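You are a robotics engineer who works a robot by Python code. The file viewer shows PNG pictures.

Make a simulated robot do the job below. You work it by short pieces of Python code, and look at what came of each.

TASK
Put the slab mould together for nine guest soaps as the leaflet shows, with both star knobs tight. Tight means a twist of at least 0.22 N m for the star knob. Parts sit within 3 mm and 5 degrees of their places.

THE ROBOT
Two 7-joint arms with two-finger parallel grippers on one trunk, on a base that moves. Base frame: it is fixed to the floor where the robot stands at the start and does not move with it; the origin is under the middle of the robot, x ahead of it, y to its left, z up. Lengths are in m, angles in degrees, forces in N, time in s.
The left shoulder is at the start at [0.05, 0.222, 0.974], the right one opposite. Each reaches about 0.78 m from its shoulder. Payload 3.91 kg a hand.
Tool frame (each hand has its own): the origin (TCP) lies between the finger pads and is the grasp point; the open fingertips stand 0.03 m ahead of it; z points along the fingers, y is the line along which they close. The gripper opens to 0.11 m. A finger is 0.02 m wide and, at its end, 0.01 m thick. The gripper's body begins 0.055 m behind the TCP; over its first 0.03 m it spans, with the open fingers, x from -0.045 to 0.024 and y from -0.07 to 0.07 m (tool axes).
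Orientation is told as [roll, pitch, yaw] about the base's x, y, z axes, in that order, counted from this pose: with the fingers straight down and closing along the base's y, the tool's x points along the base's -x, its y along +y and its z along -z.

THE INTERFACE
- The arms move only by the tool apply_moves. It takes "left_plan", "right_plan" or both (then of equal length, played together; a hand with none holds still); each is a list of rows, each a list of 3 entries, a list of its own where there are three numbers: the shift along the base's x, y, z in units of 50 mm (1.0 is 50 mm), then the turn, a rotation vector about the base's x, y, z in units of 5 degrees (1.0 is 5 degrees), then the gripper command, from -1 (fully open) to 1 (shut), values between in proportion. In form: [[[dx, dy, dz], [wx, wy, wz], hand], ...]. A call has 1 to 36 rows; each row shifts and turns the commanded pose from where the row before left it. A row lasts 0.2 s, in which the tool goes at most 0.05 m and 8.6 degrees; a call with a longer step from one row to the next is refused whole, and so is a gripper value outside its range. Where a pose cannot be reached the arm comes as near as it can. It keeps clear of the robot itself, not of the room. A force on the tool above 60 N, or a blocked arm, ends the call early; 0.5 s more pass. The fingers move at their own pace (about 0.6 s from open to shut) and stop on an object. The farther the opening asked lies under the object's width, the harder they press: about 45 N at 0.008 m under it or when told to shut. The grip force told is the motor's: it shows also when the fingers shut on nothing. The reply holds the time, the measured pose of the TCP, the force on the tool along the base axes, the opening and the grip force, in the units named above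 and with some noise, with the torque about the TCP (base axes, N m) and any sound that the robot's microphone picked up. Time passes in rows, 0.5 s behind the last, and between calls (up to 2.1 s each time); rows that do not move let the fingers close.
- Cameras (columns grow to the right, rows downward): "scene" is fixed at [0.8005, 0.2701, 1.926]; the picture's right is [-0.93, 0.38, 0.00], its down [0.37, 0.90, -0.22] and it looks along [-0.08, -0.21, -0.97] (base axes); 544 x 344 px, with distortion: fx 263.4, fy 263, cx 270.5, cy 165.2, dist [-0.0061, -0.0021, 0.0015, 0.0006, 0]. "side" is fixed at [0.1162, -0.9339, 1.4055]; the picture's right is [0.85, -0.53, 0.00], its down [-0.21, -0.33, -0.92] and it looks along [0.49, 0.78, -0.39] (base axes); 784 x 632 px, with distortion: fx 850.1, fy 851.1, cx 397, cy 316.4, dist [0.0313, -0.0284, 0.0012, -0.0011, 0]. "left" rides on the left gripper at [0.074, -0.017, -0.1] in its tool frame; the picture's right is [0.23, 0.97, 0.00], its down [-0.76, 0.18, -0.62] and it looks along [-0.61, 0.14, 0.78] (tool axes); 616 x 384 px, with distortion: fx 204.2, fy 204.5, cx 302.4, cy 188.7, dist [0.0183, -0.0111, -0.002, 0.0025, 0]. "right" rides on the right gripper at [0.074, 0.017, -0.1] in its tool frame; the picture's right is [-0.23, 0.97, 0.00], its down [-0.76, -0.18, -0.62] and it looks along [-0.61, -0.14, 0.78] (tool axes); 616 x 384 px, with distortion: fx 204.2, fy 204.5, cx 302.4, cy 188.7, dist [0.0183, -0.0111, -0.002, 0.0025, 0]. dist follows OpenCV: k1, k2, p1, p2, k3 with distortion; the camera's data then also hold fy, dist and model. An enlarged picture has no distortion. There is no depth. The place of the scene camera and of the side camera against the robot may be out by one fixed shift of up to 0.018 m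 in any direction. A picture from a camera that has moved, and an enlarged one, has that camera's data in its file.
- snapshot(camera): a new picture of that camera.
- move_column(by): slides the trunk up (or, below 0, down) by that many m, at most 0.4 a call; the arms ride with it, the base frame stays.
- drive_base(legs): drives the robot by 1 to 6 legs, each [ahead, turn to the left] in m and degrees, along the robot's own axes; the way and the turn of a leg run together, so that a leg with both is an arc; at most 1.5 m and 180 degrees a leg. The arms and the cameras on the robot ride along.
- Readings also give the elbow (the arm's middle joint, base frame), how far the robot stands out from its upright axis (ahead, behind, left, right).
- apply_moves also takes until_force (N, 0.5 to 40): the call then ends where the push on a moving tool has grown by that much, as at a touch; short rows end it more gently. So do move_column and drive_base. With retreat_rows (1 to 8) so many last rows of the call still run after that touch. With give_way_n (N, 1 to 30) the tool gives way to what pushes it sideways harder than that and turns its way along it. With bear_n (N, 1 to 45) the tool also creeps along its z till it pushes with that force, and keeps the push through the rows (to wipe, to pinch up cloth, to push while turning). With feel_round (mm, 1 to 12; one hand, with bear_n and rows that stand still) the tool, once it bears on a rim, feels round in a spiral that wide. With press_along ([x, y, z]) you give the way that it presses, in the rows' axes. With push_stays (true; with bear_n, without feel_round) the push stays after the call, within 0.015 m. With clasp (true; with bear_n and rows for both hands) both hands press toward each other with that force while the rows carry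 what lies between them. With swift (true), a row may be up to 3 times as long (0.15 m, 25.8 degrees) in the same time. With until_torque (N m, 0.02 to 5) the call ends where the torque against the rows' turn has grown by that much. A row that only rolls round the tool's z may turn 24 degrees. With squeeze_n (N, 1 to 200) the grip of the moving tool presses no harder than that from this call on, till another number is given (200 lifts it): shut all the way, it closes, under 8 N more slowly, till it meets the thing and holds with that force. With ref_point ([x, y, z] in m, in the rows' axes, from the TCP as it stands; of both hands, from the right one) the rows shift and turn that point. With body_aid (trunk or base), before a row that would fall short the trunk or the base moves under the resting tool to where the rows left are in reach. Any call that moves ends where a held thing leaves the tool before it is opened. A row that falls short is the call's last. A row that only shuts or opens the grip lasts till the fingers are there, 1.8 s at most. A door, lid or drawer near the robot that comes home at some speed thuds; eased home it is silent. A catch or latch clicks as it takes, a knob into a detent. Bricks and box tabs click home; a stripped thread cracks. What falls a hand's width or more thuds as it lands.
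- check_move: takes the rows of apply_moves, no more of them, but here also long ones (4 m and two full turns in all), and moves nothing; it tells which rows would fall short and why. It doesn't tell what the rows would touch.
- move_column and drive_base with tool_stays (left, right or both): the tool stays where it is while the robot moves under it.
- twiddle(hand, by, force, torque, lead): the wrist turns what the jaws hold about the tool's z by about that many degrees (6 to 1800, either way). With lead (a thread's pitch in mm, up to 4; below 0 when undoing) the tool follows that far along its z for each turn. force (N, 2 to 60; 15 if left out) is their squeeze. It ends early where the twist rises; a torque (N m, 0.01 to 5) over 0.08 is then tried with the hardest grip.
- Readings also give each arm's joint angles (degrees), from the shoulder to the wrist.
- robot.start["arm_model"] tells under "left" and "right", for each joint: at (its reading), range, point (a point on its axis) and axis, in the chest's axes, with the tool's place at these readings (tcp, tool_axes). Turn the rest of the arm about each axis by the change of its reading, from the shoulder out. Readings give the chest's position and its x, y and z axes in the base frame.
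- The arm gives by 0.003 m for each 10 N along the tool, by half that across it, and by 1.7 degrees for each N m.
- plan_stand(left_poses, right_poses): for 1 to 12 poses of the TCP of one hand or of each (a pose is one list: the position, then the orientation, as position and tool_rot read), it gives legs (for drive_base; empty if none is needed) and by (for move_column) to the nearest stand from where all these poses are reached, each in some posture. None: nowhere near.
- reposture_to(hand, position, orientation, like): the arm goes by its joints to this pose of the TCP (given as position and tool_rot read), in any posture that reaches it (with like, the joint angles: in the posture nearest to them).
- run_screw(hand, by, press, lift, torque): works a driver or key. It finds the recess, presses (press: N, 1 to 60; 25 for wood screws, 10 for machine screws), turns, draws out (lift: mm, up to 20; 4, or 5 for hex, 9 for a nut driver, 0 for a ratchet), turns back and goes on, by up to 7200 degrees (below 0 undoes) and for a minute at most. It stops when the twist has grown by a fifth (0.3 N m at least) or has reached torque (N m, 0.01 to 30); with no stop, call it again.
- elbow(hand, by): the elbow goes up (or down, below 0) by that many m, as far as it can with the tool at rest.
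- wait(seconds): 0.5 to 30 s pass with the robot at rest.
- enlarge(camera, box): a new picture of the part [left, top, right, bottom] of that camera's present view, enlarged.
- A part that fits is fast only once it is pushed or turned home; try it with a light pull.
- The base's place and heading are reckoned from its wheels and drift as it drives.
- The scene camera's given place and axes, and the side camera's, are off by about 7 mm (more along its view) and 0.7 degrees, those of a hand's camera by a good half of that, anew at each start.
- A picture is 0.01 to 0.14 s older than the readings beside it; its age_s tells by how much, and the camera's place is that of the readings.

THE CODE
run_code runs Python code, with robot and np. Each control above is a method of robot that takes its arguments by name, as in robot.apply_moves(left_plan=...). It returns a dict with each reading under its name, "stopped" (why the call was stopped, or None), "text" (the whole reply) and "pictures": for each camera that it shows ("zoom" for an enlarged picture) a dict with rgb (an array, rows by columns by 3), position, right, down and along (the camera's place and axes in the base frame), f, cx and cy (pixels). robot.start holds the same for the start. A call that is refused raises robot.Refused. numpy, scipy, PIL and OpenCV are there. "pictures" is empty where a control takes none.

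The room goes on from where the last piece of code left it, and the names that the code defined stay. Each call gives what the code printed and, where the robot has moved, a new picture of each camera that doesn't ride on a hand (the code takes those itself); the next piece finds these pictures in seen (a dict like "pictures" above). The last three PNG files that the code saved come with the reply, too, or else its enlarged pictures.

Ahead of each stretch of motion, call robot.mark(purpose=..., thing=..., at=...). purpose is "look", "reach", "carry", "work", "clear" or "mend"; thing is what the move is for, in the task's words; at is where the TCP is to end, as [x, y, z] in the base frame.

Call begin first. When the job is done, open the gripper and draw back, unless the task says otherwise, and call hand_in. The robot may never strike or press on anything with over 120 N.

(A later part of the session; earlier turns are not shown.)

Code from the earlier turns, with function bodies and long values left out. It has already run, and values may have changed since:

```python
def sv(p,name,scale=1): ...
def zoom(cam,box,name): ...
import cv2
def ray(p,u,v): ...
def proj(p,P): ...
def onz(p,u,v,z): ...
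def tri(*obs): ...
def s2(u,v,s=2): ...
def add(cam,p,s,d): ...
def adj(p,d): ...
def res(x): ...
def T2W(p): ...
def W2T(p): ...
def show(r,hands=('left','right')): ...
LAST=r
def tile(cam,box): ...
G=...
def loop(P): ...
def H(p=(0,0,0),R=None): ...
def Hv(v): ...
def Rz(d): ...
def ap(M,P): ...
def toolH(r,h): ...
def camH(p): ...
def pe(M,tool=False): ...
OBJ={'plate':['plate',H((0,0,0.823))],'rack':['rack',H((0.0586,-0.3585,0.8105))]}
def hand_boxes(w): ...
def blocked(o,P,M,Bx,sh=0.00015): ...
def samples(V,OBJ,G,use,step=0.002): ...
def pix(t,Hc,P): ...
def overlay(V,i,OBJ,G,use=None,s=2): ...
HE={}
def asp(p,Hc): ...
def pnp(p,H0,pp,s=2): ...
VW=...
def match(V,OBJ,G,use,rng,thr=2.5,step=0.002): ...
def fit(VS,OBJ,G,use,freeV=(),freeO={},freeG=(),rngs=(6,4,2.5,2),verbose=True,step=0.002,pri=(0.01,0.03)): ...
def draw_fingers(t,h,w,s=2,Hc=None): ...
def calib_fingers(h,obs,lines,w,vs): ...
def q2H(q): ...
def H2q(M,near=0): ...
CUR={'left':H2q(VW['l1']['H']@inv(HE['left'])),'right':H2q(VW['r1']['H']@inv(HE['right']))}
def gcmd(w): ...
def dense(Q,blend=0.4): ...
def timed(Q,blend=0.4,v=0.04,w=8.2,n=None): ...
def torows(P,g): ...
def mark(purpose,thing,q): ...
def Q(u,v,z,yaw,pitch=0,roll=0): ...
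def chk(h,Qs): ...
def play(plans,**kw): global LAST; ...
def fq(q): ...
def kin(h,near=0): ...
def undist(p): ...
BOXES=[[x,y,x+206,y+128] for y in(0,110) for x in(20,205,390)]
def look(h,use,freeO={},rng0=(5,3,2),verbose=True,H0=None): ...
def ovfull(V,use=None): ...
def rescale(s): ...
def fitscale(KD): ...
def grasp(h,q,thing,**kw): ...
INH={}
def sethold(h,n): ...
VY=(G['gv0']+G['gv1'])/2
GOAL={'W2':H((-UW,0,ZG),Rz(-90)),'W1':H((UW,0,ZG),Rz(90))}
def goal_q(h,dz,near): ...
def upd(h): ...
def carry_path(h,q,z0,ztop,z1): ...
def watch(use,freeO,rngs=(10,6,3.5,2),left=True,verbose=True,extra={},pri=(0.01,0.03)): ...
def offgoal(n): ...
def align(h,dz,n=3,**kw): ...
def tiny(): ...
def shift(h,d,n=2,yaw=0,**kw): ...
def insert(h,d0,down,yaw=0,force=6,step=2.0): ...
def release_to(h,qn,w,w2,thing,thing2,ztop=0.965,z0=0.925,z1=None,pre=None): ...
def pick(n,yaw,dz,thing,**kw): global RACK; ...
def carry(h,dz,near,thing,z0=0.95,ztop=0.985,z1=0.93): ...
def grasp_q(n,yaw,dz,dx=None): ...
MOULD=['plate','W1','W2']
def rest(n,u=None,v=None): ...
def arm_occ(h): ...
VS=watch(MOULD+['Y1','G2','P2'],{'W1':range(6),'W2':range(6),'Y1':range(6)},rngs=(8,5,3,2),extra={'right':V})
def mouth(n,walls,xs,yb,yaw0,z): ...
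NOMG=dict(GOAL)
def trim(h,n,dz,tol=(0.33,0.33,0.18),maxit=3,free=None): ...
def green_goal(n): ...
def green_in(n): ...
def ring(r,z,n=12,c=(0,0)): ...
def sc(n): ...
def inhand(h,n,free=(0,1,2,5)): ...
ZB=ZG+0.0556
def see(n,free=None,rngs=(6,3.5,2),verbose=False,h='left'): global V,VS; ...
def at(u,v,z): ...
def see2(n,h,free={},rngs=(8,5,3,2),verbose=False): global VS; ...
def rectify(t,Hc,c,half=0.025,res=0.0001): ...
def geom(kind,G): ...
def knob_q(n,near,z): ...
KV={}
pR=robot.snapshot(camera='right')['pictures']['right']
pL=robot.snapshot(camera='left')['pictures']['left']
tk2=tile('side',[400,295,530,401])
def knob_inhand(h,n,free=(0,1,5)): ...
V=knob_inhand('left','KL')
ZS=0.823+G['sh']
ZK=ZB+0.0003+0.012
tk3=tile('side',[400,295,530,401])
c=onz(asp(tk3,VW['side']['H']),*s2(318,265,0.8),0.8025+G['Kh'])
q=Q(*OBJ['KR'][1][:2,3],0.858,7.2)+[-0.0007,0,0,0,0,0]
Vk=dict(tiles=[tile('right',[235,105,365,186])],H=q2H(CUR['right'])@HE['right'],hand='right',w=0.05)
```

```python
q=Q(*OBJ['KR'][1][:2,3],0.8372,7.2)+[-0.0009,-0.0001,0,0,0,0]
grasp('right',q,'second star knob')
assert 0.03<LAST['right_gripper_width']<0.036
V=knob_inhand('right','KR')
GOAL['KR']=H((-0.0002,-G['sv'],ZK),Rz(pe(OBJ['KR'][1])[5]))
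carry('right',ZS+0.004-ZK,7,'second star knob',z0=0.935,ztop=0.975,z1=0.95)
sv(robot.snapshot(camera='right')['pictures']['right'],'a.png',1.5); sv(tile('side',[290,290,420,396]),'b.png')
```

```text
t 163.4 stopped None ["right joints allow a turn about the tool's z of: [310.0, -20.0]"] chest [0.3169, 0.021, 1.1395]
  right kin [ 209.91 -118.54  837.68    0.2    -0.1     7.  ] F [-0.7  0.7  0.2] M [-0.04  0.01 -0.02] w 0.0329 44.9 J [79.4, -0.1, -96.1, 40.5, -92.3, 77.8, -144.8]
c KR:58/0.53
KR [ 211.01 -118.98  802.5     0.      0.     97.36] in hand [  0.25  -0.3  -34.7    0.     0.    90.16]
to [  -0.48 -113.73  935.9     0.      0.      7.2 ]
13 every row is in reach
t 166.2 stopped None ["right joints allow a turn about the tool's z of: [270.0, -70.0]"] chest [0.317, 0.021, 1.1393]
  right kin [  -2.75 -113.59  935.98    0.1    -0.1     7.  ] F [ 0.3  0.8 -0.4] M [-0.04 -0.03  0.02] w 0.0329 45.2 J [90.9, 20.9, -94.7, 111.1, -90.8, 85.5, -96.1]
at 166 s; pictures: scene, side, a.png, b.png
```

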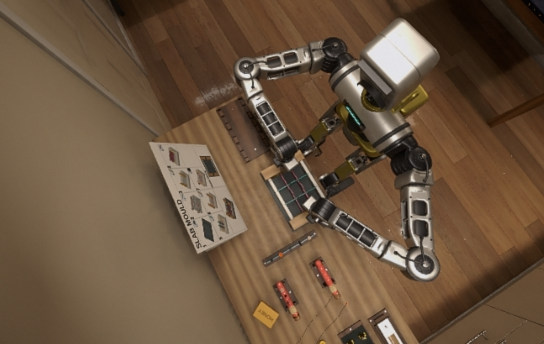

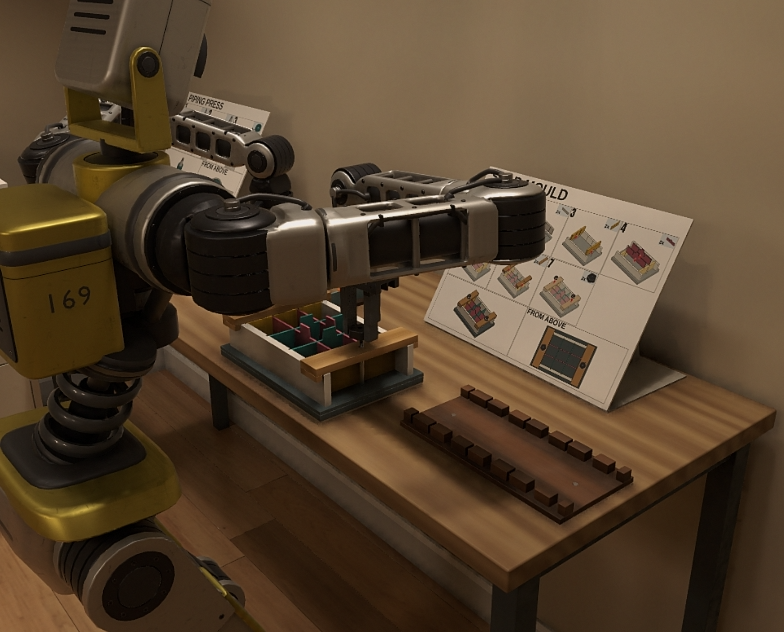

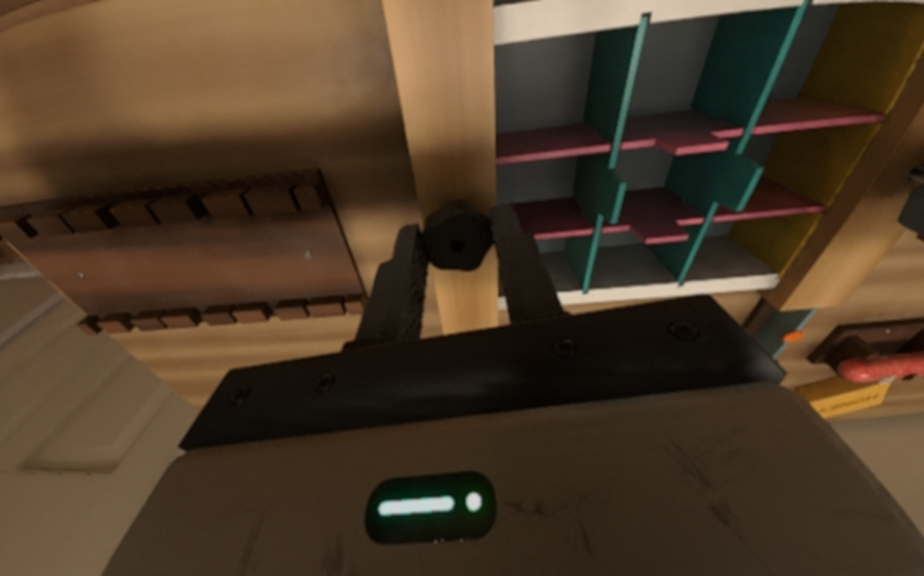

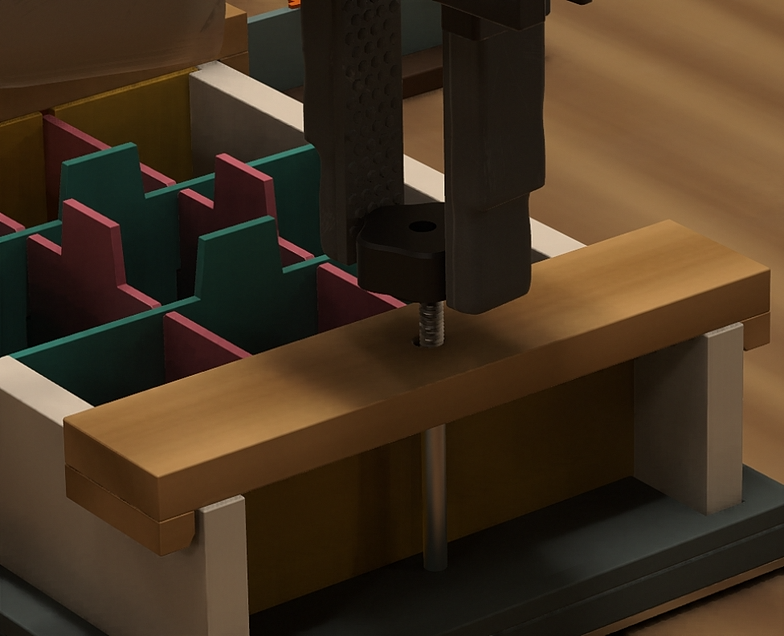

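```python
OBOX={'right':BOXES,'left':BOXES}
def bright(t): t=dict(t); t['rgb']=np.clip(255*(t['rgb']/160.)**0.7,0,255).astype(np.uint8); return t
def knobs(hs,free={},verbose=False):
    see2(None,None,free=free,rngs=(5,3,2),verbose=verbose)
    for h in hs:
        n=INH[h][0]; upd(h)
        Vs={'c':dict(tiles=[bright(tile(h,[235,125,365,206]))],H=VS[h]['H'],hand=h,w=LAST[h+'_gripper_width']+0.004)}
        if h=='right': Vs['s']=dict(tiles=[bright(tile('side',[300,290,430,396]))],H=VW['side']['H'],occ=[(q2H(CUR[h]),hand_boxes(0.036))])
        fit(Vs,OBJ,G,[n],freeO={n:(0,1,2,5)},rngs=(6,4,2),verbose=verbose,pri=(0.001,0.03))
        sethold(h,n); print('  off stud',offgoal(n),'above stud top',round((OBJ[n][1][2,3]-ZS)*1000,2),'tcp',fq(CUR[h]))
    return Vs
Vs=knobs(['left','right'],free={k:range(6) for k in MOULD[1:]},verbose=True)
sv(overlay(Vs['s'],0,OBJ,G,['KR'],s=4)[700:1500,1000:1900],'a.png',0.7)
```

```text
side plate:749/0.16 W1:243/0.20 W2:377/0.14 Y2:128/0.07 P2:307/0.13 P1:411/0.11 G1:262/0.05 G2:298/0.05 B2:226/0.15 B1:637/0.13
scene plate:107/0.18 W1:229/0.15 W2:138/0.20 P2:181/0.14 P1:148/0.15 G1:101/0.21 G2:277/0.10 B2:27/0.08 B1:57/0.21
left plate:135/0.46 W1:263/0.15 W2:9/1.33 Y1:22/0.02 Y2:71/0.08 P2:316/0.06 P1:206/0.17 G1:252/0.20 G2:151/0.14 B2:189/0.19 B1:17/0.66
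right plate:63/0.44 W1:49/0.17 W2:91/0.10 Y2:55/0.09 P2:209/0.16 P1:262/0.10 G1:199/0.10 G2:288/0.11 B2:85/0.20 B1:103/0.57
W1 [ 76.11  -0.91 817.78  -0.12  -0.01  90.  ] off goal [-0.38 -0.91  0.33  0.01 -0.12 -0.  ]
W2 [-77.16  -0.3  817.56  -0.15  -0.04 -90.04] off goal [-0.66 -0.3   0.1  -0.04  0.15 -0.04]
Y1 [ -0.02 -99.02 817.42   0.14   0.04  -0.11] off goal [-0.02 -0.05 -0.04  0.14  0.04 -0.11]
Y2 [ -0.12  98.75 817.29   0.02  -0.02 179.94] off goal [-0.12 -0.22 -0.17 -0.02  0.02 -0.06]
P2 [ 24.52  -0.56 823.66  -0.14   0.02  90.06] off goal [ 0.54 -0.56  0.16 -0.02 -0.14  0.06]
P1 [-23.52  -0.3  823.64   0.04  -0.02 -89.93] off goal [ 0.47 -0.3   0.14 -0.02 -0.04  0.07]
G1 [  0.09  31.05 823.65   0.1    0.03  -0.18] off goal [-0.08 -0.44  0.15  0.1   0.03  0.06]
G2 [  0.05 -31.76 823.64   0.01   0.03  -0.16] off goal [-0.07 -0.09  0.14  0.01  0.03  0.17]
B2 [ -0.05 113.91 873.52   0.     0.05   0.34] off goal [-0.05 -0.09  0.47  0.    0.05  0.34]
B1 [  -0.78 -113.46  873.54    0.68    0.08   -0.14] off goal [-0.78  0.54  0.48  0.68  0.08 -0.14]
c KL:62/0.23
KL [ -1.83 114.55 902.01  -0.11   0.13  -3.1 ] in hand [  0.88  -0.12 -35.51   0.     0.   -18.  ]
  off stud [-1.63  0.55 16.66 -0.1   0.14  0.26] above stud top 4.81 tcp [ -2.62 114.5  937.52  -0.06   0.16  14.91]
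c KR:60/0.55
s KR:35/0.19
KR [  -2.58 -114.47  900.91   -0.19   -0.06   96.96] in hand [  0.22  -0.26 -34.52   0.     0.    89.89]
  off stud [-2.38 -0.47 15.56  0.09 -0.18 -0.4 ] above stud top 3.71 tcp [  -2.95 -114.29  935.43    0.06   -0.19    7.08]
at 166 s; pictures: a.png
```

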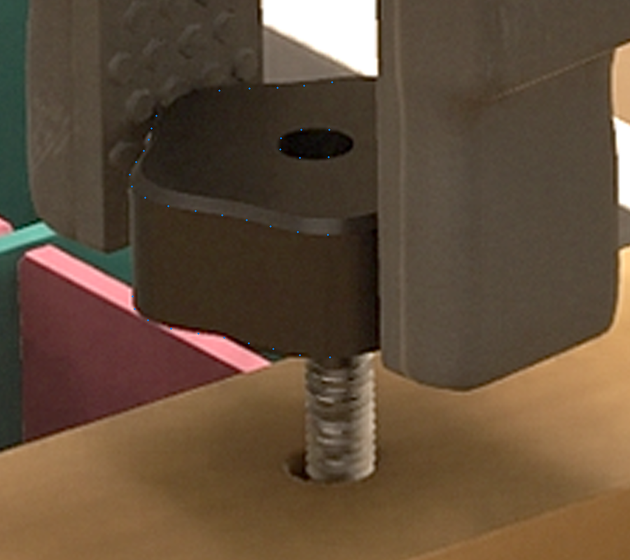

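```python
pl_={}
for h in('left','right'):
    n=INH[h][0]; o=offgoal(n); q=CUR[h]+np.r_[-o[0]*0.85e-3,-o[1]*0.85e-3,ZS+0.0013-OBJ[n][1][2,3],0,0,0]; pl_[h]=(np.linspace(CUR[h],q,3),1.0)
mark('carry','star knobs',pl_['right'][0][-1])
play(pl_); upd('left'); upd('right')
Vs=knobs(['left','right']); tiny()
```

```text
t 166.9 stopped None ["left joints allow a turn about the tool's z of: [250.0, -90.0]", "right joints allow a turn about the tool's z of: [270.0, -70.0]"] chest [0.3169, 0.021, 1.1393]
  left kin [ -0.53 113.26 935.38   0.3    0.1   15.  ] F [0.2 0.1 0.4] M [-0.02  0.04  0.03] w 0.0327 45.1 J [103.1, 55.4, -109.4, 123.5, 91.6, -79.0, 80.9]
  right kin [   0.15 -113.78  935.78    0.2    -0.1     7.  ] F [0.1 0.5 0.3] M [-0.   -0.01 -0.04] w 0.0329 44.8 J [90.8, 20.8, -94.8, 110.5, -91.0, 85.4, -96.5]
KL [  0.43 113.1  898.49  -0.11   0.14  -3.1 ] in hand [  0.86  -0.12 -35.5    0.     0.   -17.99]
  off stud [ 0.63 -0.9  13.14 -0.11  0.14  0.26] above stud top 1.29 tcp [ -0.35 113.06 933.99  -0.07   0.17  14.89]
KR [   0.01 -114.14  899.49   -0.24   -0.07   97.  ] in hand [  0.21  -0.27 -34.46   0.     0.    89.94]
  off stud [ 0.21 -0.14 14.13  0.1  -0.23 -0.36] above stud top 2.29 tcp [  -0.37 -113.96  933.94    0.07   -0.24    7.06]
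at 167 s; pictures: scene, side, t.png
```

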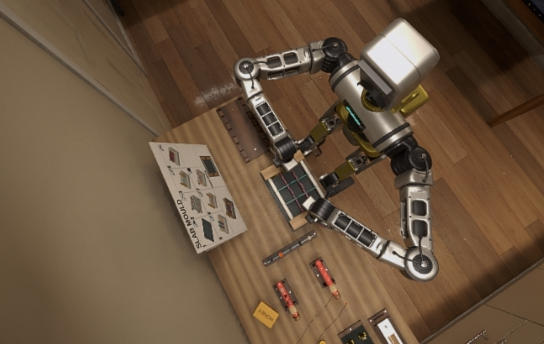

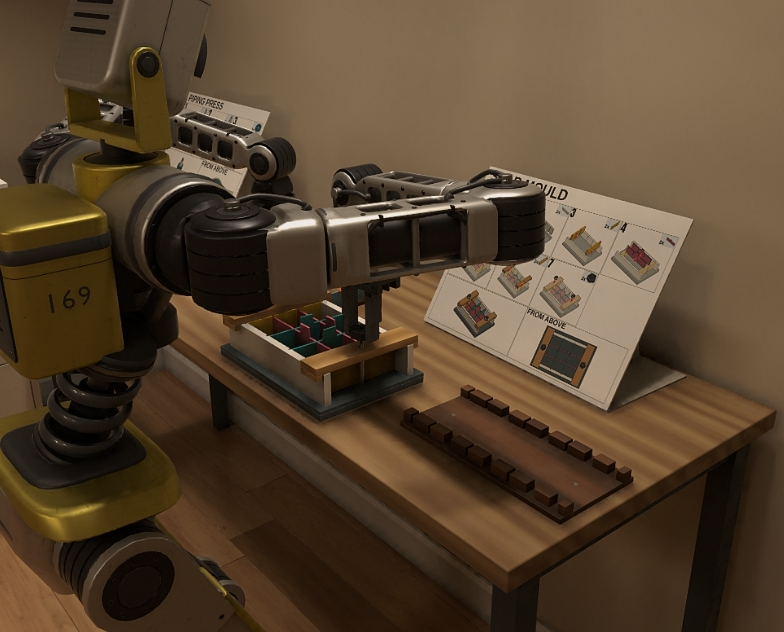

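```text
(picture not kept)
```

```python
mark('carry','second star knob',CUR['right']-[0,0,0.005,0,0,0])
insert('right',[0,0.05,-1],12,force=3,step=1.2)
mark('carry','star knob',CUR['left']-[0,0,0.005,0,0,0])
insert('left',[-0.3,0.7,-0.2],12,force=3,step=1.2)
Vs=knobs(['left','right'])
sv(Vs['s']['tiles'][0]['rgb'][175:375,250:475],'a.png',3)
```

```text
t 168.3 stopped stopped in row 4 (right hand): the force on the tool changed by as much as was asked; the commanded pose now lies on the row's line, as far along as the tool got ["right joints allow a turn about the tool's z of: [270.0, -70.0]", "stopped in row 4 (right hand): the force on the tool changed by as much as was asked; the commanded pose now lies on the row's line, as far along as the tool got"] chest [0.3169, 0.021, 1.1393]
  right kin [  -0.75 -114.47  931.38    0.1    -0.1     7.1 ] F [ 0.4 -0.1  0.1] M [-0.   -0.02  0.01] w 0.0329 45.1 J [90.5, 20.7, -95.0, 110.2, -91.3, 85.2, -96.6]
t 170.9 stopped stopped in row 10 (left hand): the force on the tool changed by as much as was asked; the commanded pose now lies on the row's line, as far along as the tool got ["left joints allow a turn about the tool's z of: [250.0, -90.0]", "stopped in row 10 (left hand): the force on the tool changed by as much as was asked; the commanded pose now lies on the row's line, as far along as the tool got"] chest [0.3169, 0.021, 1.1393]
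  left kin [ -0.5  114.16 924.88   0.3    0.1   15.  ] F [0.3 0.8 0. ] M [ 0.02 -0.    0.  ] w 0.0327 45.2 J [101.8, 55.4, -109.9, 123.5, 90.1, -78.1, 81.1]
KL [ -0.24 113.77 889.28  -0.1    0.12  -3.07] in hand [  0.79  -0.12 -35.43   0.     0.   -17.98]
  off stud [-0.04 -0.23  3.93 -0.1   0.13  0.29] above stud top -7.92 tcp [ -0.96 113.75 924.71  -0.06   0.15  14.91]
KR [   0.58 -113.46  897.25   -0.23   -0.08   97.11] in hand [  0.22  -0.28 -34.52   0.     0.    90.01]
  off stud [ 0.78  0.54 11.9   0.11 -0.22 -0.25] above stud top 0.05 tcp [   0.19 -113.27  931.78    0.08   -0.23    7.09]
at 171 s; pictures: scene, side, a.png
```

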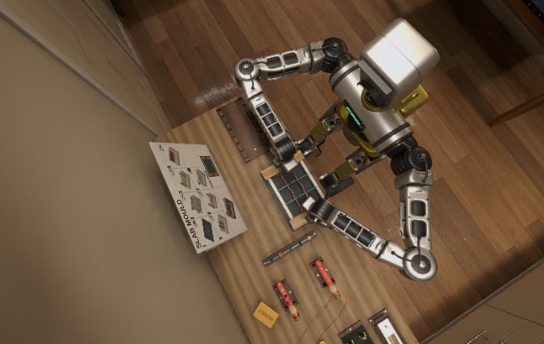

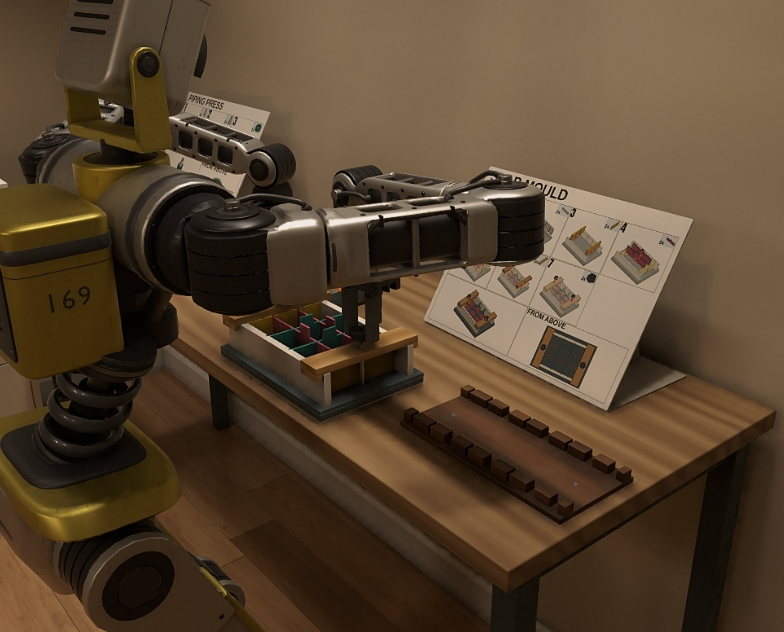

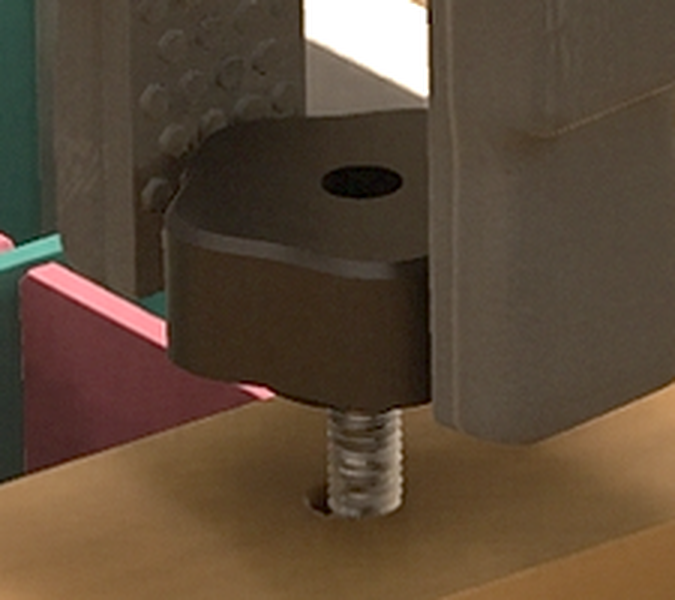

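```python
mark('carry','second star knob',CUR['right']-[0,0,0.008,0,0,0])
insert('right',[-0.7,-0.6,-0.1],10,force=3,step=1.2)
Vs=knobs(['right'])
sv(Vs['s']['tiles'][0]['rgb'][175:375,250:475],'a.png',2.5)
```

```text
t 173.2 stopped stopped in row 9 (right hand): the force on the tool changed by as much as was asked; the commanded pose now lies on the row's line, as far along as the tool got ["right joints allow a turn about the tool's z of: [270.0, -70.0]", "stopped in row 9 (right hand): the force on the tool changed by as much as was asked; the commanded pose now lies on the row's line, as far along as the tool got"] chest [0.3169, 0.021, 1.1393]
  right kin [  -0.16 -113.84  923.98    0.3    -0.1     7.1 ] F [-0.4 -0.5  0.1] M [ 0.02 -0.    0.02] w 0.0329 44.7 J [89.8, 20.8, -95.6, 110.3, -92.3, 84.6, -96.5]
KR [  -0.14 -114.24  889.7    -0.23   -0.07   97.36] in hand [  0.2   -0.33 -34.54   0.     0.    90.28]
  off stud [ 0.06 -0.24  4.34  0.1  -0.22 -0.  ] above stud top -7.5 tcp [  -0.5  -114.    924.24    0.07   -0.23    7.07]
at 173 s; pictures: scene, side, a.png
```

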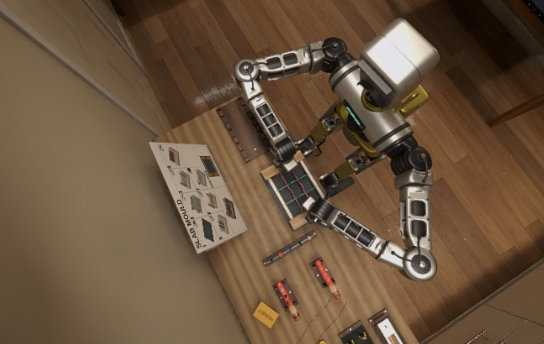

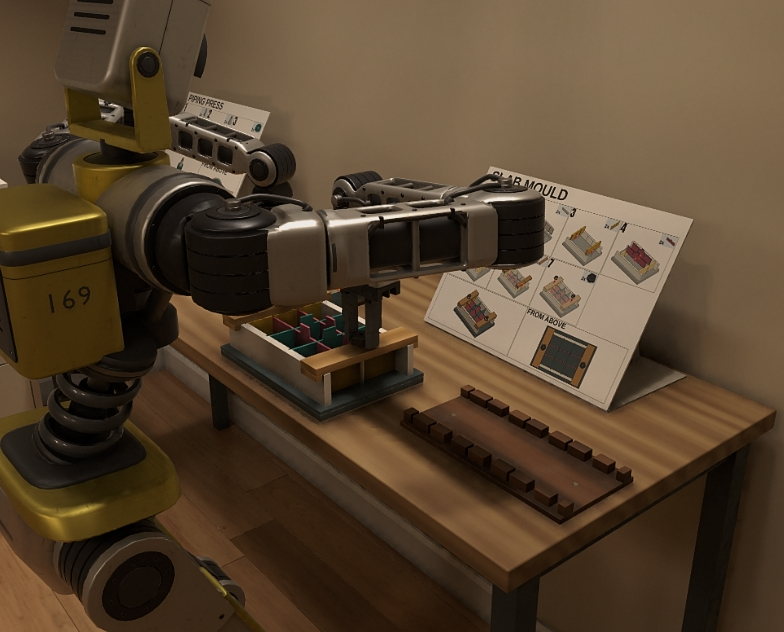

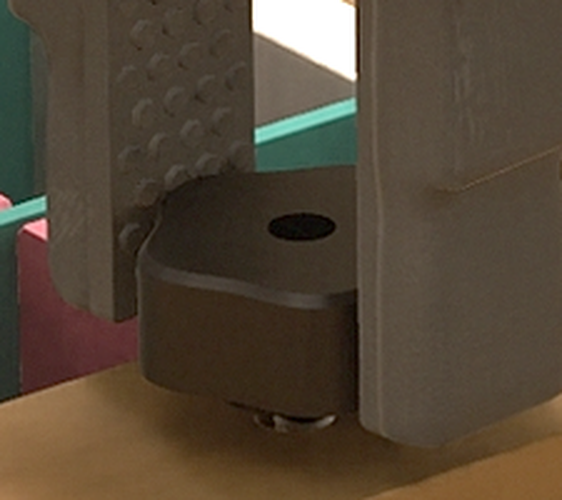

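```python
mark('work','second star knob',CUR['right']-[0,0,0.004,0,0,0])
r=robot.twiddle(hand='right',by=720,lead=1.0,torque=0.35); LAST=r
print('\n'.join(l for l in r['text'].split('\n') if not l.startswith(('left_','chest','trunk','stands','robot'))))
CUR['right']=kin('right',0); print(fq(CUR['right']))
sv(bright(tile('side',[300,290,430,396]))['rgb'][175:375,250:475],'a.png',2.5)
```

```text
time_s: 199.6
right_position: [0.674, 0.0526, 0.9181]
right_tool_rot: [0.2, 1.0, -165.6]
right_contact_force: [-0.9, -0.1, -0.8]
right_mean force: [0.14, -0.78, 0.05]
right_moment: [-0.01, -0.03, -0.03]
right_gripper_width: 0.0512
right_grasp_force: 0.0
right_joint angles: [77.8, 20.5, -83.8, 110.8, -101.0, 96.0, 83.2]
right_elbow: [0.6878, -0.2343, 1.0815]
fingers rolled: 720.0
strokes: 5
[   0.1  -114.18  923.08    0.2     1.   -173.3 ]
at 200 s; pictures: scene, side, a.png
```

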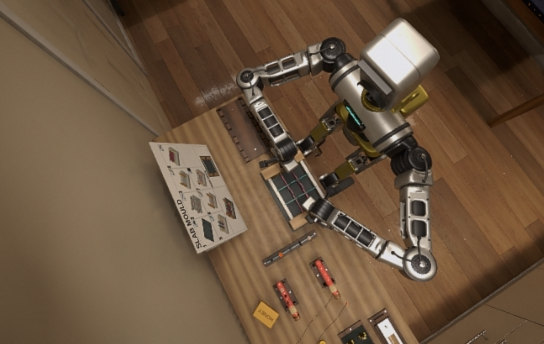

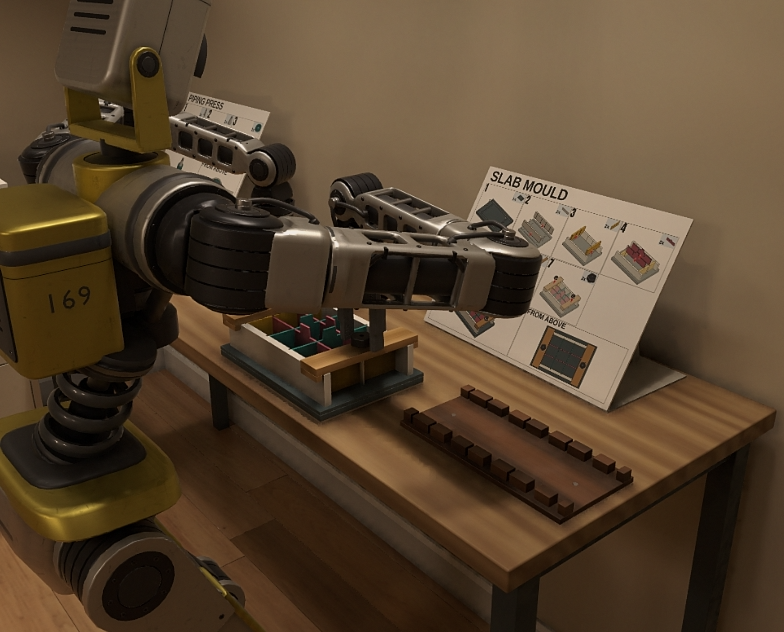

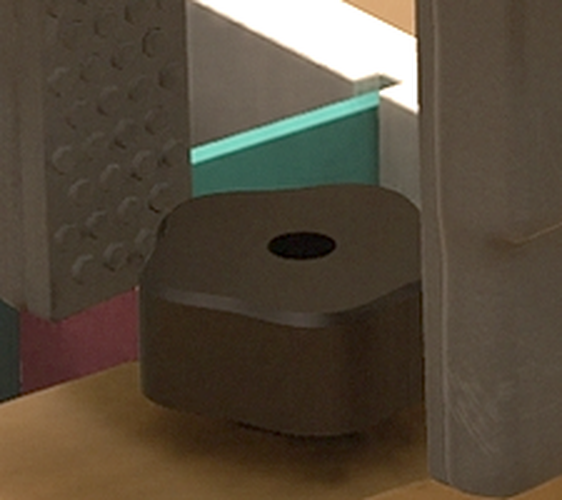

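```python
def tw(h,by,torque=0.35):
    global LAST
    r=robot.twiddle(hand=h,by=by,lead=1.0,torque=torque); LAST=r; o='left_' if h=='right' else 'right_'
    print('\n'.join(l for l in r['text'].split('\n') if not l.startswith((o,'chest','trunk','stands','robot'))))
    CUR[h]=kin(h,-80); print(fq(CUR[h])); return r
mark('work','second star knob',CUR['right']-[0,0,0.002,0,0,0])
r=tw('right',1260)
sv(bright(tile('side',[300,290,430,396]))['rgb'][175:375,250:475],'a.png',2.5)
```

```text
time_s: 237.7
right_position: [0.6718, 0.0529, 0.9145]
right_tool_rot: [0.0, 1.2, 161.2]
right_contact_force: [0.3, 0.5, -0.5]
right_mean force: [-0.39, 0.21, 0.12]
right_moment: [-0.01, 0.0, 0.0]
right_gripper_width: 0.0512
right_grasp_force: 0.1
right_joint angles: [72.7, 19.6, -79.0, 110.8, -104.7, 100.8, 115.5]
right_elbow: [0.6825, -0.2294, 1.0593]
fingers rolled: 750.0
strokes: 6
stopped: the twist at the wrist rose to the torque asked for
[  -2.04 -113.59  919.48    0.      1.2  -206.5 ]
at 238 s; pictures: scene, side, a.png
```

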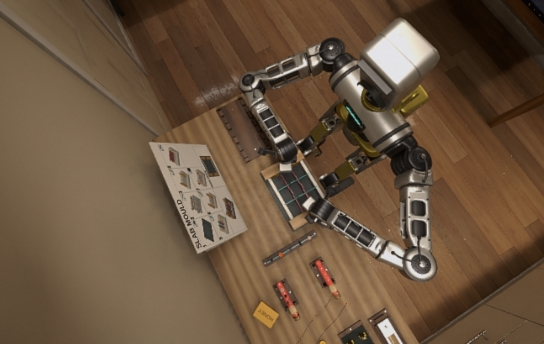

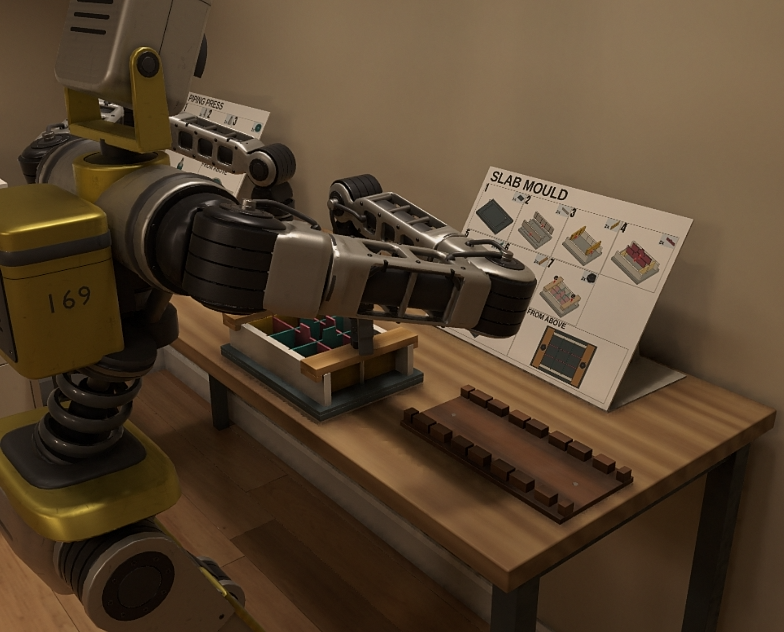

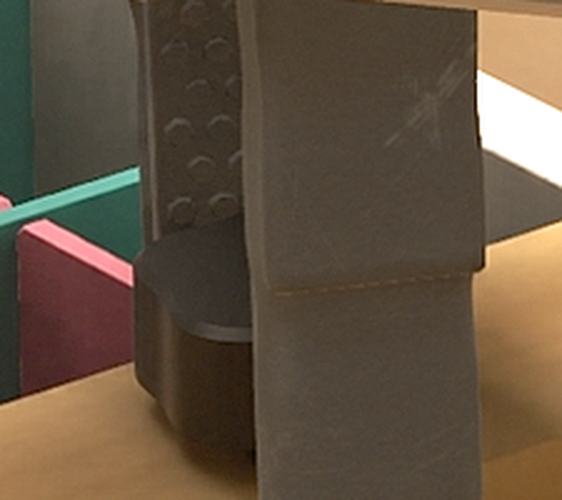

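```python
mark('work','star knob',CUR['left']-[0,0,0.004,0,0,0])
r=tw('left',1800)
sv(bright(tile('left',[235,125,365,206])),'a.png',1.2); sv(bright(tile('right',[235,125,365,206])),'b.png',1.2)
```

```text
time_s: 298.4
left_position: [0.644, 0.2786, 0.9174]
left_tool_rot: [-0.5, 0.1, -157.8]
left_contact_force: [0.3, 0.4, 0.4]
left_mean force: [-0.26, 0.17, -0.21]
left_moment: [0.0, -0.01, 0.01]
left_gripper_width: 0.0509
left_grasp_force: 0.1
left_joint angles: [58.2, 52.7, -59.8, 123.4, 76.0, -103.9, -102.3]
left_elbow: [0.4687, 0.4957, 1.045]
fingers rolled: 1458.0
strokes: 10
stopped: the twist at the wrist rose to the torque asked for
[   0.66  113.8   922.38   -0.5     0.1  -165.5 ]
at 298 s; pictures: scene, side, a.png, b.png
```

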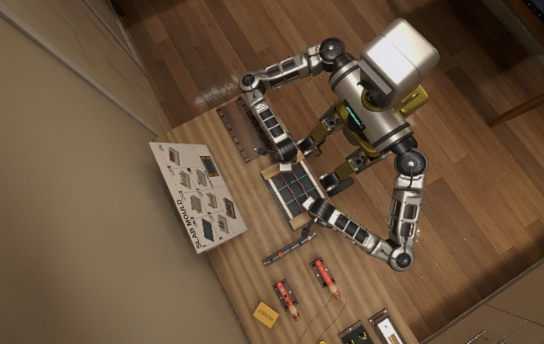

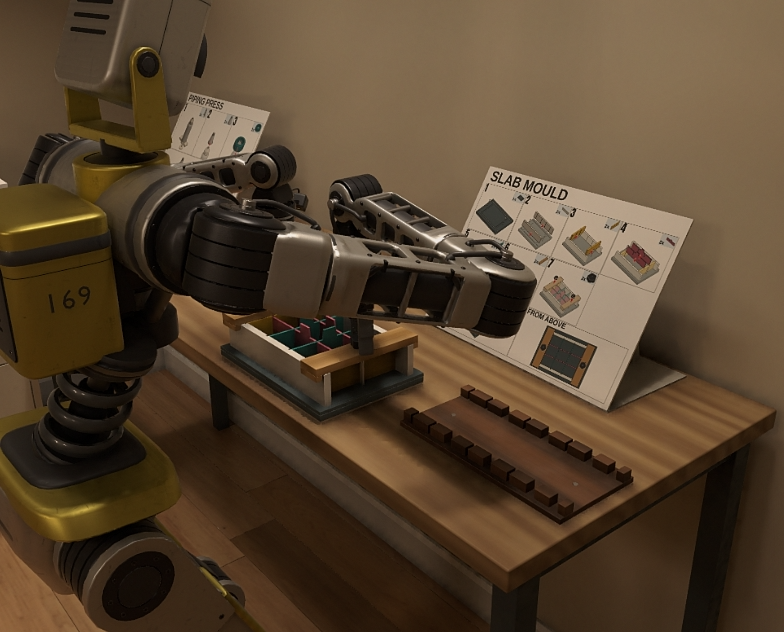

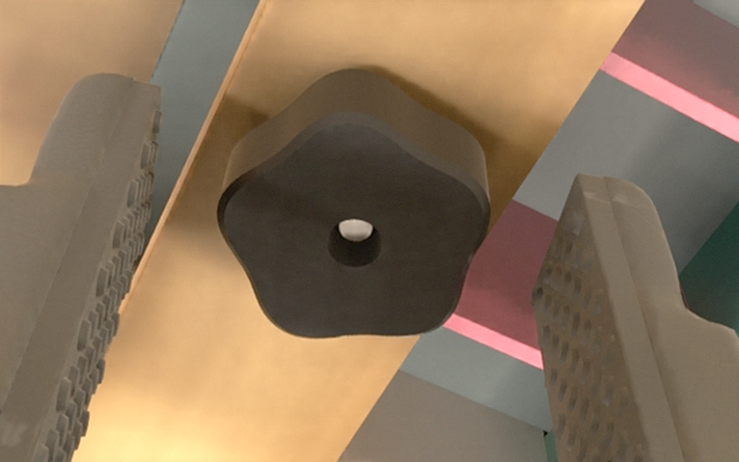

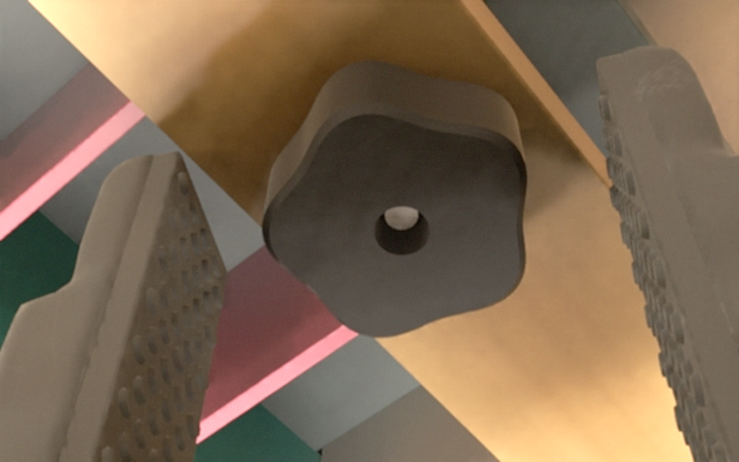

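```python
INH.clear()
for n in('KL','KR'): OBJ[n][1][2,3]=ZK+0.0003
for n,M in NOMG.items(): GOAL[n]=M
see2(None,None,free={k:range(6) for k in MOULD[1:]},rngs=(8,5,3,2),verbose=True)
print(fq(CUR['left']),fq(CUR['right']))
sv(ovfull(VS['left'],MOULD),'a.png',0.75); sv(ovfull(VS['right'],MOULD),'b.png',0.75)
```

```text
side plate:734/0.19 W1:162/0.29 W2:376/0.13 Y2:64/0.10 P2:246/0.16 P1:410/0.11 G1:206/0.10 G2:321/0.06 B2:120/0.86 B1:608/0.16
scene plate:82/0.14 W1:230/0.36 W2:139/0.15 Y1:11/0.05 P2:188/0.20 P1:126/0.17 G1:74/0.27 G2:265/0.15 B1:28/0.58
left plate:182/0.13 W1:165/0.10 W2:14/0.11 Y1:67/0.21 P2:232/0.06 P1:108/0.10 G1:176/0.05 G2:183/0.19 B2:197/0.25 B1:76/0.58
right plate:277/0.24 W1:285/0.09 W2:5/0.09 Y2:39/0.09 P2:202/0.19 P1:28/0.18 G1:100/0.32 G2:109/0.43 B2:80/0.22 B1:198/0.50
W1 [ 76.39  -0.64 817.88  -0.27  -0.25  89.98] off goal [-0.1  -0.64  0.42  0.25 -0.27 -0.02]
W2 [-77.09  -0.28 817.49  -0.09  -0.05 -90.07] off goal [-0.6  -0.28  0.03 -0.05  0.09 -0.07]
Y1 [   0.21 -100.38  817.88   -0.99   -0.04    0.28] off goal [ 0.21 -1.4   0.42 -0.99 -0.04  0.28]
Y2 [  0.18  99.16 817.48  -0.45   0.24 179.83] off goal [ 0.18  0.19  0.03  0.45 -0.24 -0.17]
P2 [ 24.67  -0.63 823.66  -0.3   -0.03  90.04] off goal [ 0.68 -0.63  0.16  0.03 -0.3   0.04]
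P1 [-23.42  -0.18 823.56   0.06   0.02 -89.91] off goal [ 0.56 -0.18  0.06  0.02 -0.06  0.09]
G1 [  0.2   31.   823.63   0.06  -0.09  -0.38] off goal [ 0.2  -0.42  0.13  0.06 -0.09 -0.38]
G2 [  0.18 -31.8  823.61   0.01  -0.06  -0.3 ] off goal [ 0.18 -0.39  0.11  0.01 -0.06 -0.3 ]
B2 [ -0.85 114.2  874.16   1.25  -0.13   0.28] off goal [-0.85  0.2   1.11  1.25 -0.12  0.28]
B1 [  -1.35 -114.17  873.76    0.79    0.19    0.03] off goal [-1.35 -0.17  0.7   0.79  0.19  0.03]
[   0.29  112.96  921.96   -0.97    0.54 -165.67] [   0.09 -115.31  919.38   -0.35    1.33 -206.38]
at 298 s; pictures: a.png, b.png
```

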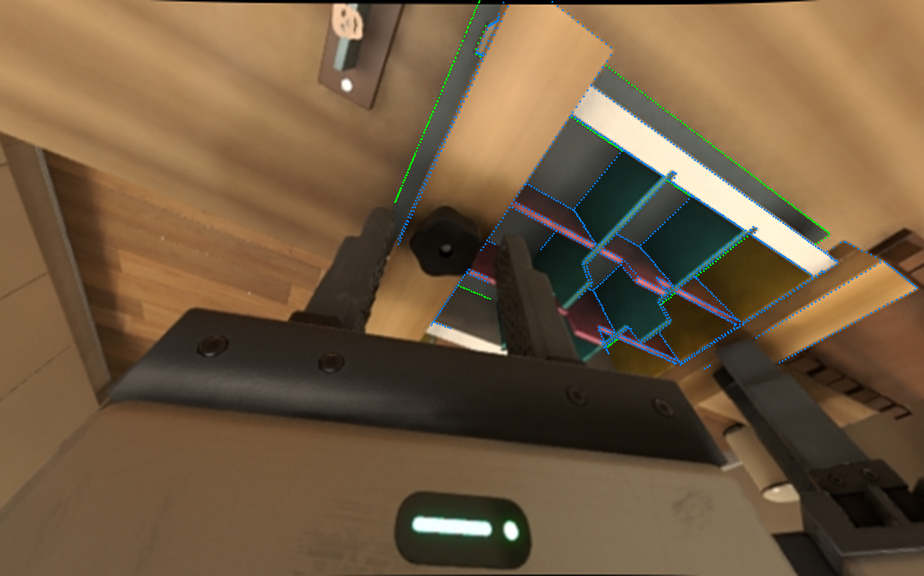

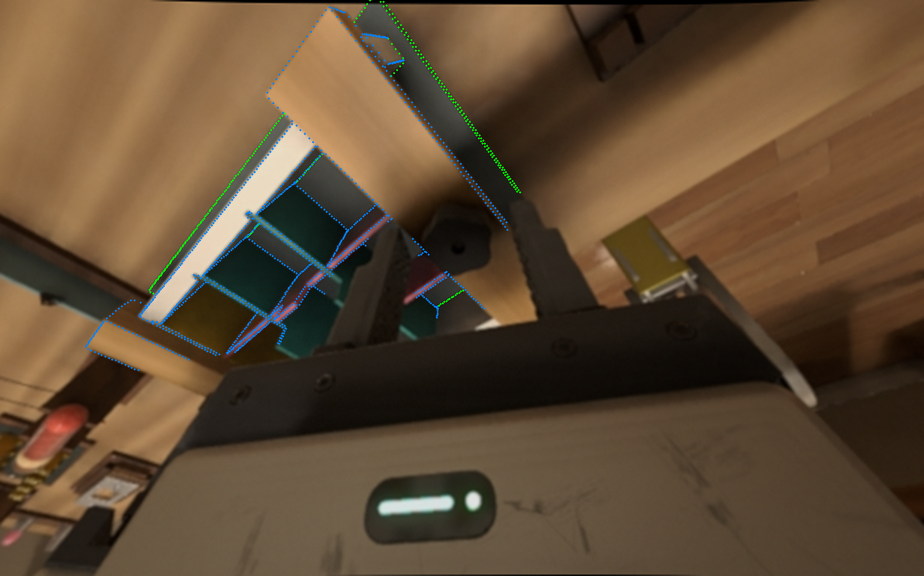

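```python
plans={}
for h,v in(('left',0.20),('right',-0.22)):
    c=CUR[h]; a=c.copy(); a[2]=1.0; b=c.copy(); b[:3]=[-0.01,v,1.07]
    plans[h]=(timed([c,a,b],blend=[(0.5,0.5)],v=0.03,n=9),[gcmd(0.051)]*3+[-1.0])
t=robot.check_move(**{h+'_plan':torows(*p) for h,p in plans.items()})['text']; print(t); assert 'every' in t
mark('clear','slab mould',plans['right'][0][-1])
play(plans)
for n,s in(('KL',1),('KR',-1)): OBJ[n][1][:3,3]=[0,s*G['sv'],ZK+0.0003]
see2(None,None,free={k:range(6) for k in MOULD[1:]},rngs=(6,3,2),verbose=False)
for n in('KL','KR'):
    best=None
    for a in range(0,72,9):
        OBJ[n][1][:3,:3]=Rz(a); m=sum(len(x[1]) for k in('left','right','side') for x in match(VS[k],OBJ,G,[n],1.2))
        if best is None or m>best[0]: best=(m,a)
    OBJ[n][1][:3,:3]=Rz(best[1]); fit(VS,OBJ,G,[n],freeO={n:(0,1,2,5)},rngs=(3,2),verbose=False); print(n,pe(OBJ[n][1]))
print('bar tops',[round(ap(OBJ[b][1],[0,0,G['Bh']])[2]*1000,1) for b in('B1','B2')])
sv(tile('side',[210,270,440,430]),'a.png'); sv(tile('scene',[235,140,365,235]),'b.png',1.6); sv(tile('scene',[195,205,375,335]),'c.png')
```

```text
every row is in reach
t 300.7 stopped None ["left joints allow a turn about the tool's z of: [60.0, -280.0]", "right joints allow a turn about the tool's z of: [70.0, -280.0]"] chest [0.3169, 0.021, 1.1394]
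  left kin [  -9.87  200.09 1071.28   -0.7     0.3  -165.5 ] F [ 0.4  0.4 -0.2] M [-0.01  0.01 -0.01] w 0.1099 0.0 J [90.2, 68.6, -65.8, 119.3, 102.0, -111.5, -113.4]
  right kin [ -11.54 -218.16 1071.18   -0.1     1.5  -206.4 ] F [ 0.4 -0.9 -0.2] M [-0.   -0.02  0.  ] w 0.1098 0.0 J [102.5, 40.6, -79.5, 120.2, -73.6, 101.3, 109.2]
W1 [ 76.26  -0.99 817.56  -0.03   0.02  89.93] off goal [-0.23 -0.99  0.1  -0.02 -0.03 -0.07]
W2 [-77.27   0.   817.53  -0.22   0.05 -89.98] off goal [-0.77  0.    0.07  0.05  0.22  0.02]
Y1 [  1.89 -92.48 819.59  -1.04   0.3    5.94] off goal [ 1.89  6.49  2.14 -1.05  0.25  5.94]
Y2 [ -0.24  98.53 817.47  -0.17   0.01 179.84] off goal [-0.24 -0.44  0.01  0.17 -0.01 -0.16]
P2 [ 24.52  -0.7  823.67  -0.15  -0.01  90.05] off goal [ 0.53 -0.7   0.17  0.01 -0.15  0.05]
P1 [-23.49  -0.34 823.67   0.12   0.03 -89.9 ] off goal [ 0.5  -0.34  0.17  0.03 -0.12  0.1 ]
G1 [  0.09  31.   823.61   0.08   0.04  -0.19] off goal [ 0.09 -0.41  0.11  0.08  0.04 -0.19]
G2 [  0.1  -31.74 823.61   0.1    0.02  -0.19] off goal [ 0.1  -0.32  0.11  0.1   0.02 -0.19]
B2 [ -0.52 114.06 873.3   -0.28   0.01   0.19] off goal [-0.52  0.06  0.25 -0.28  0.01  0.19]
B1 [  -0.94 -113.61  873.43    0.78    0.1    -0.16] off goal [-0.94  0.39  0.38  0.78  0.1  -0.16]
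KL [ -0.57 113.55 885.54   0.     0.    29.49]
KR [  -0.34 -114.36  885.58    0.      0.     53.74]
bar tops [np.float64(885.1), np.float64(885.0)]
at 301 s; pictures: scene, side, a.png, b.png, c.png
```

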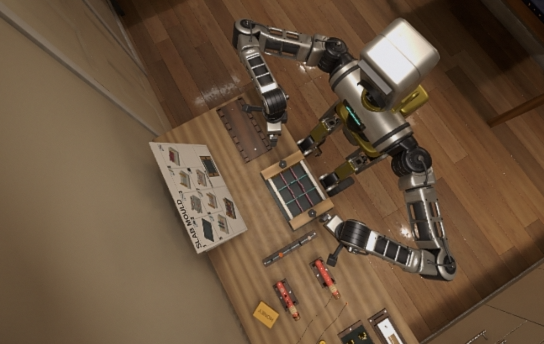

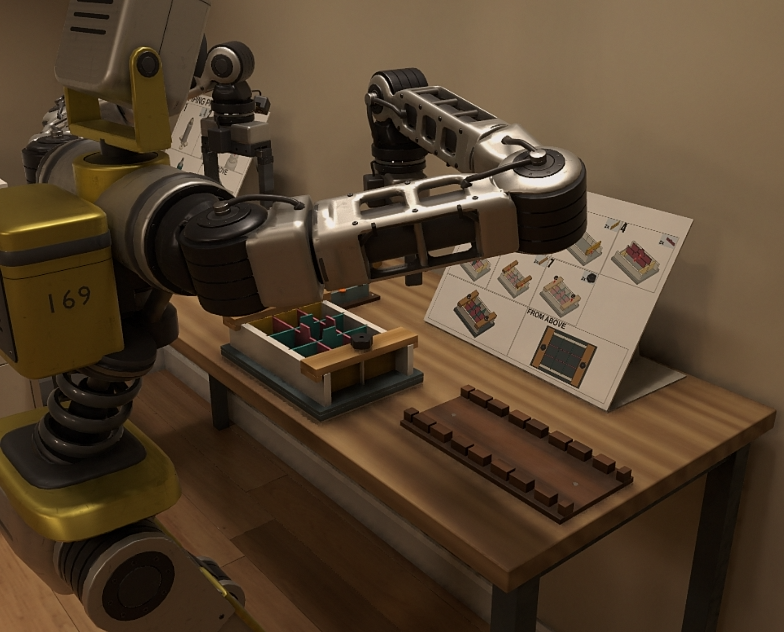

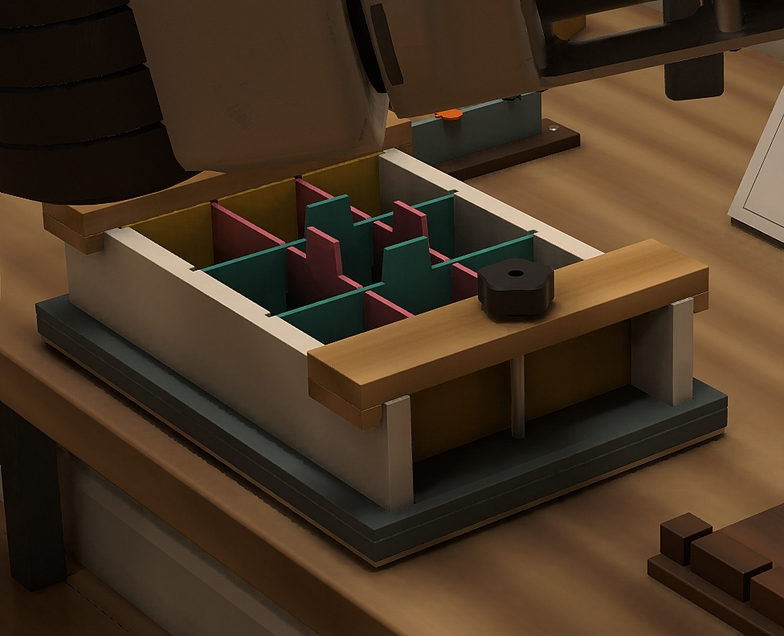

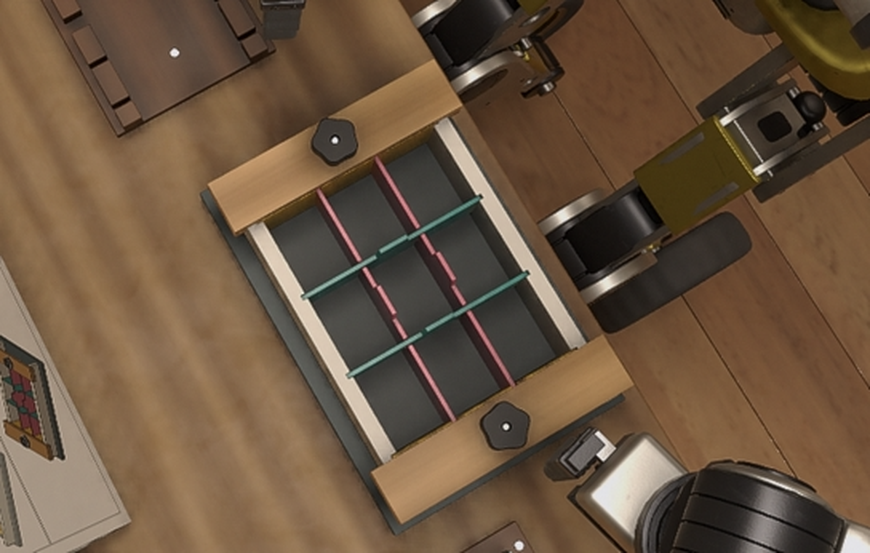

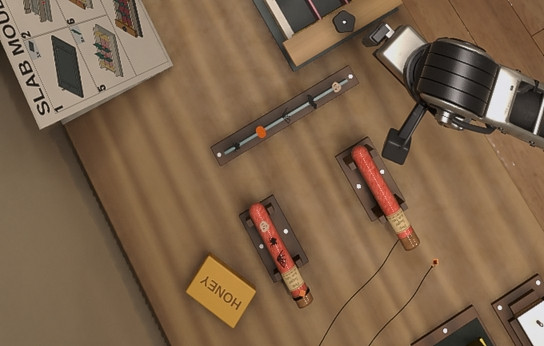

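```python
print({k:sum(len(x[1]) for x in match(V_,OBJ,G,['Y1'],2)) for k,V_ in VS.items()})
OBJ['Y1'][1]=NOMG['Y1'].copy()
def face(t,Hc,y,name,s=2):
    im=cv2.resize(bright(t)['rgb'],None,fx=s,fy=s,interpolation=cv2.INTER_CUBIC).copy()
    P=[(x,y,0.823) for x in np.linspace(-0.07,0.07,25)]+[(x,y,z) for x in(-0.0705,0.0705) for z in np.linspace(0.823,0.873,10)]
    P=np.array(P); ok=np.ones(len(P),bool)
    for m in MOULD[1:]:
        if m!='Y1': ok&=~blocked(Hc[:3,3],P,OBJ[m][1],geom(OBJ[m][0],G)[1],0.001)
    for u in pix(t,Hc,P[ok]): cv2.circle(im,(int((u[0]+.5)*s),int((u[1]+.5)*s)),2,(0,128,255),-1)
    sv(im,name)
face(tile('side',[300,315,430,421]),VW['side']['H'],-VY-0.006,'a.png',1.2)
face(tile('scene',[250,145,340,202]),VW['scene']['H'],-VY+0.006,'b.png',2)
```

```text
{'side': 14, 'scene': 77, 'left': 93, 'right': 8}
at 301 s; pictures: a.png, b.png
```

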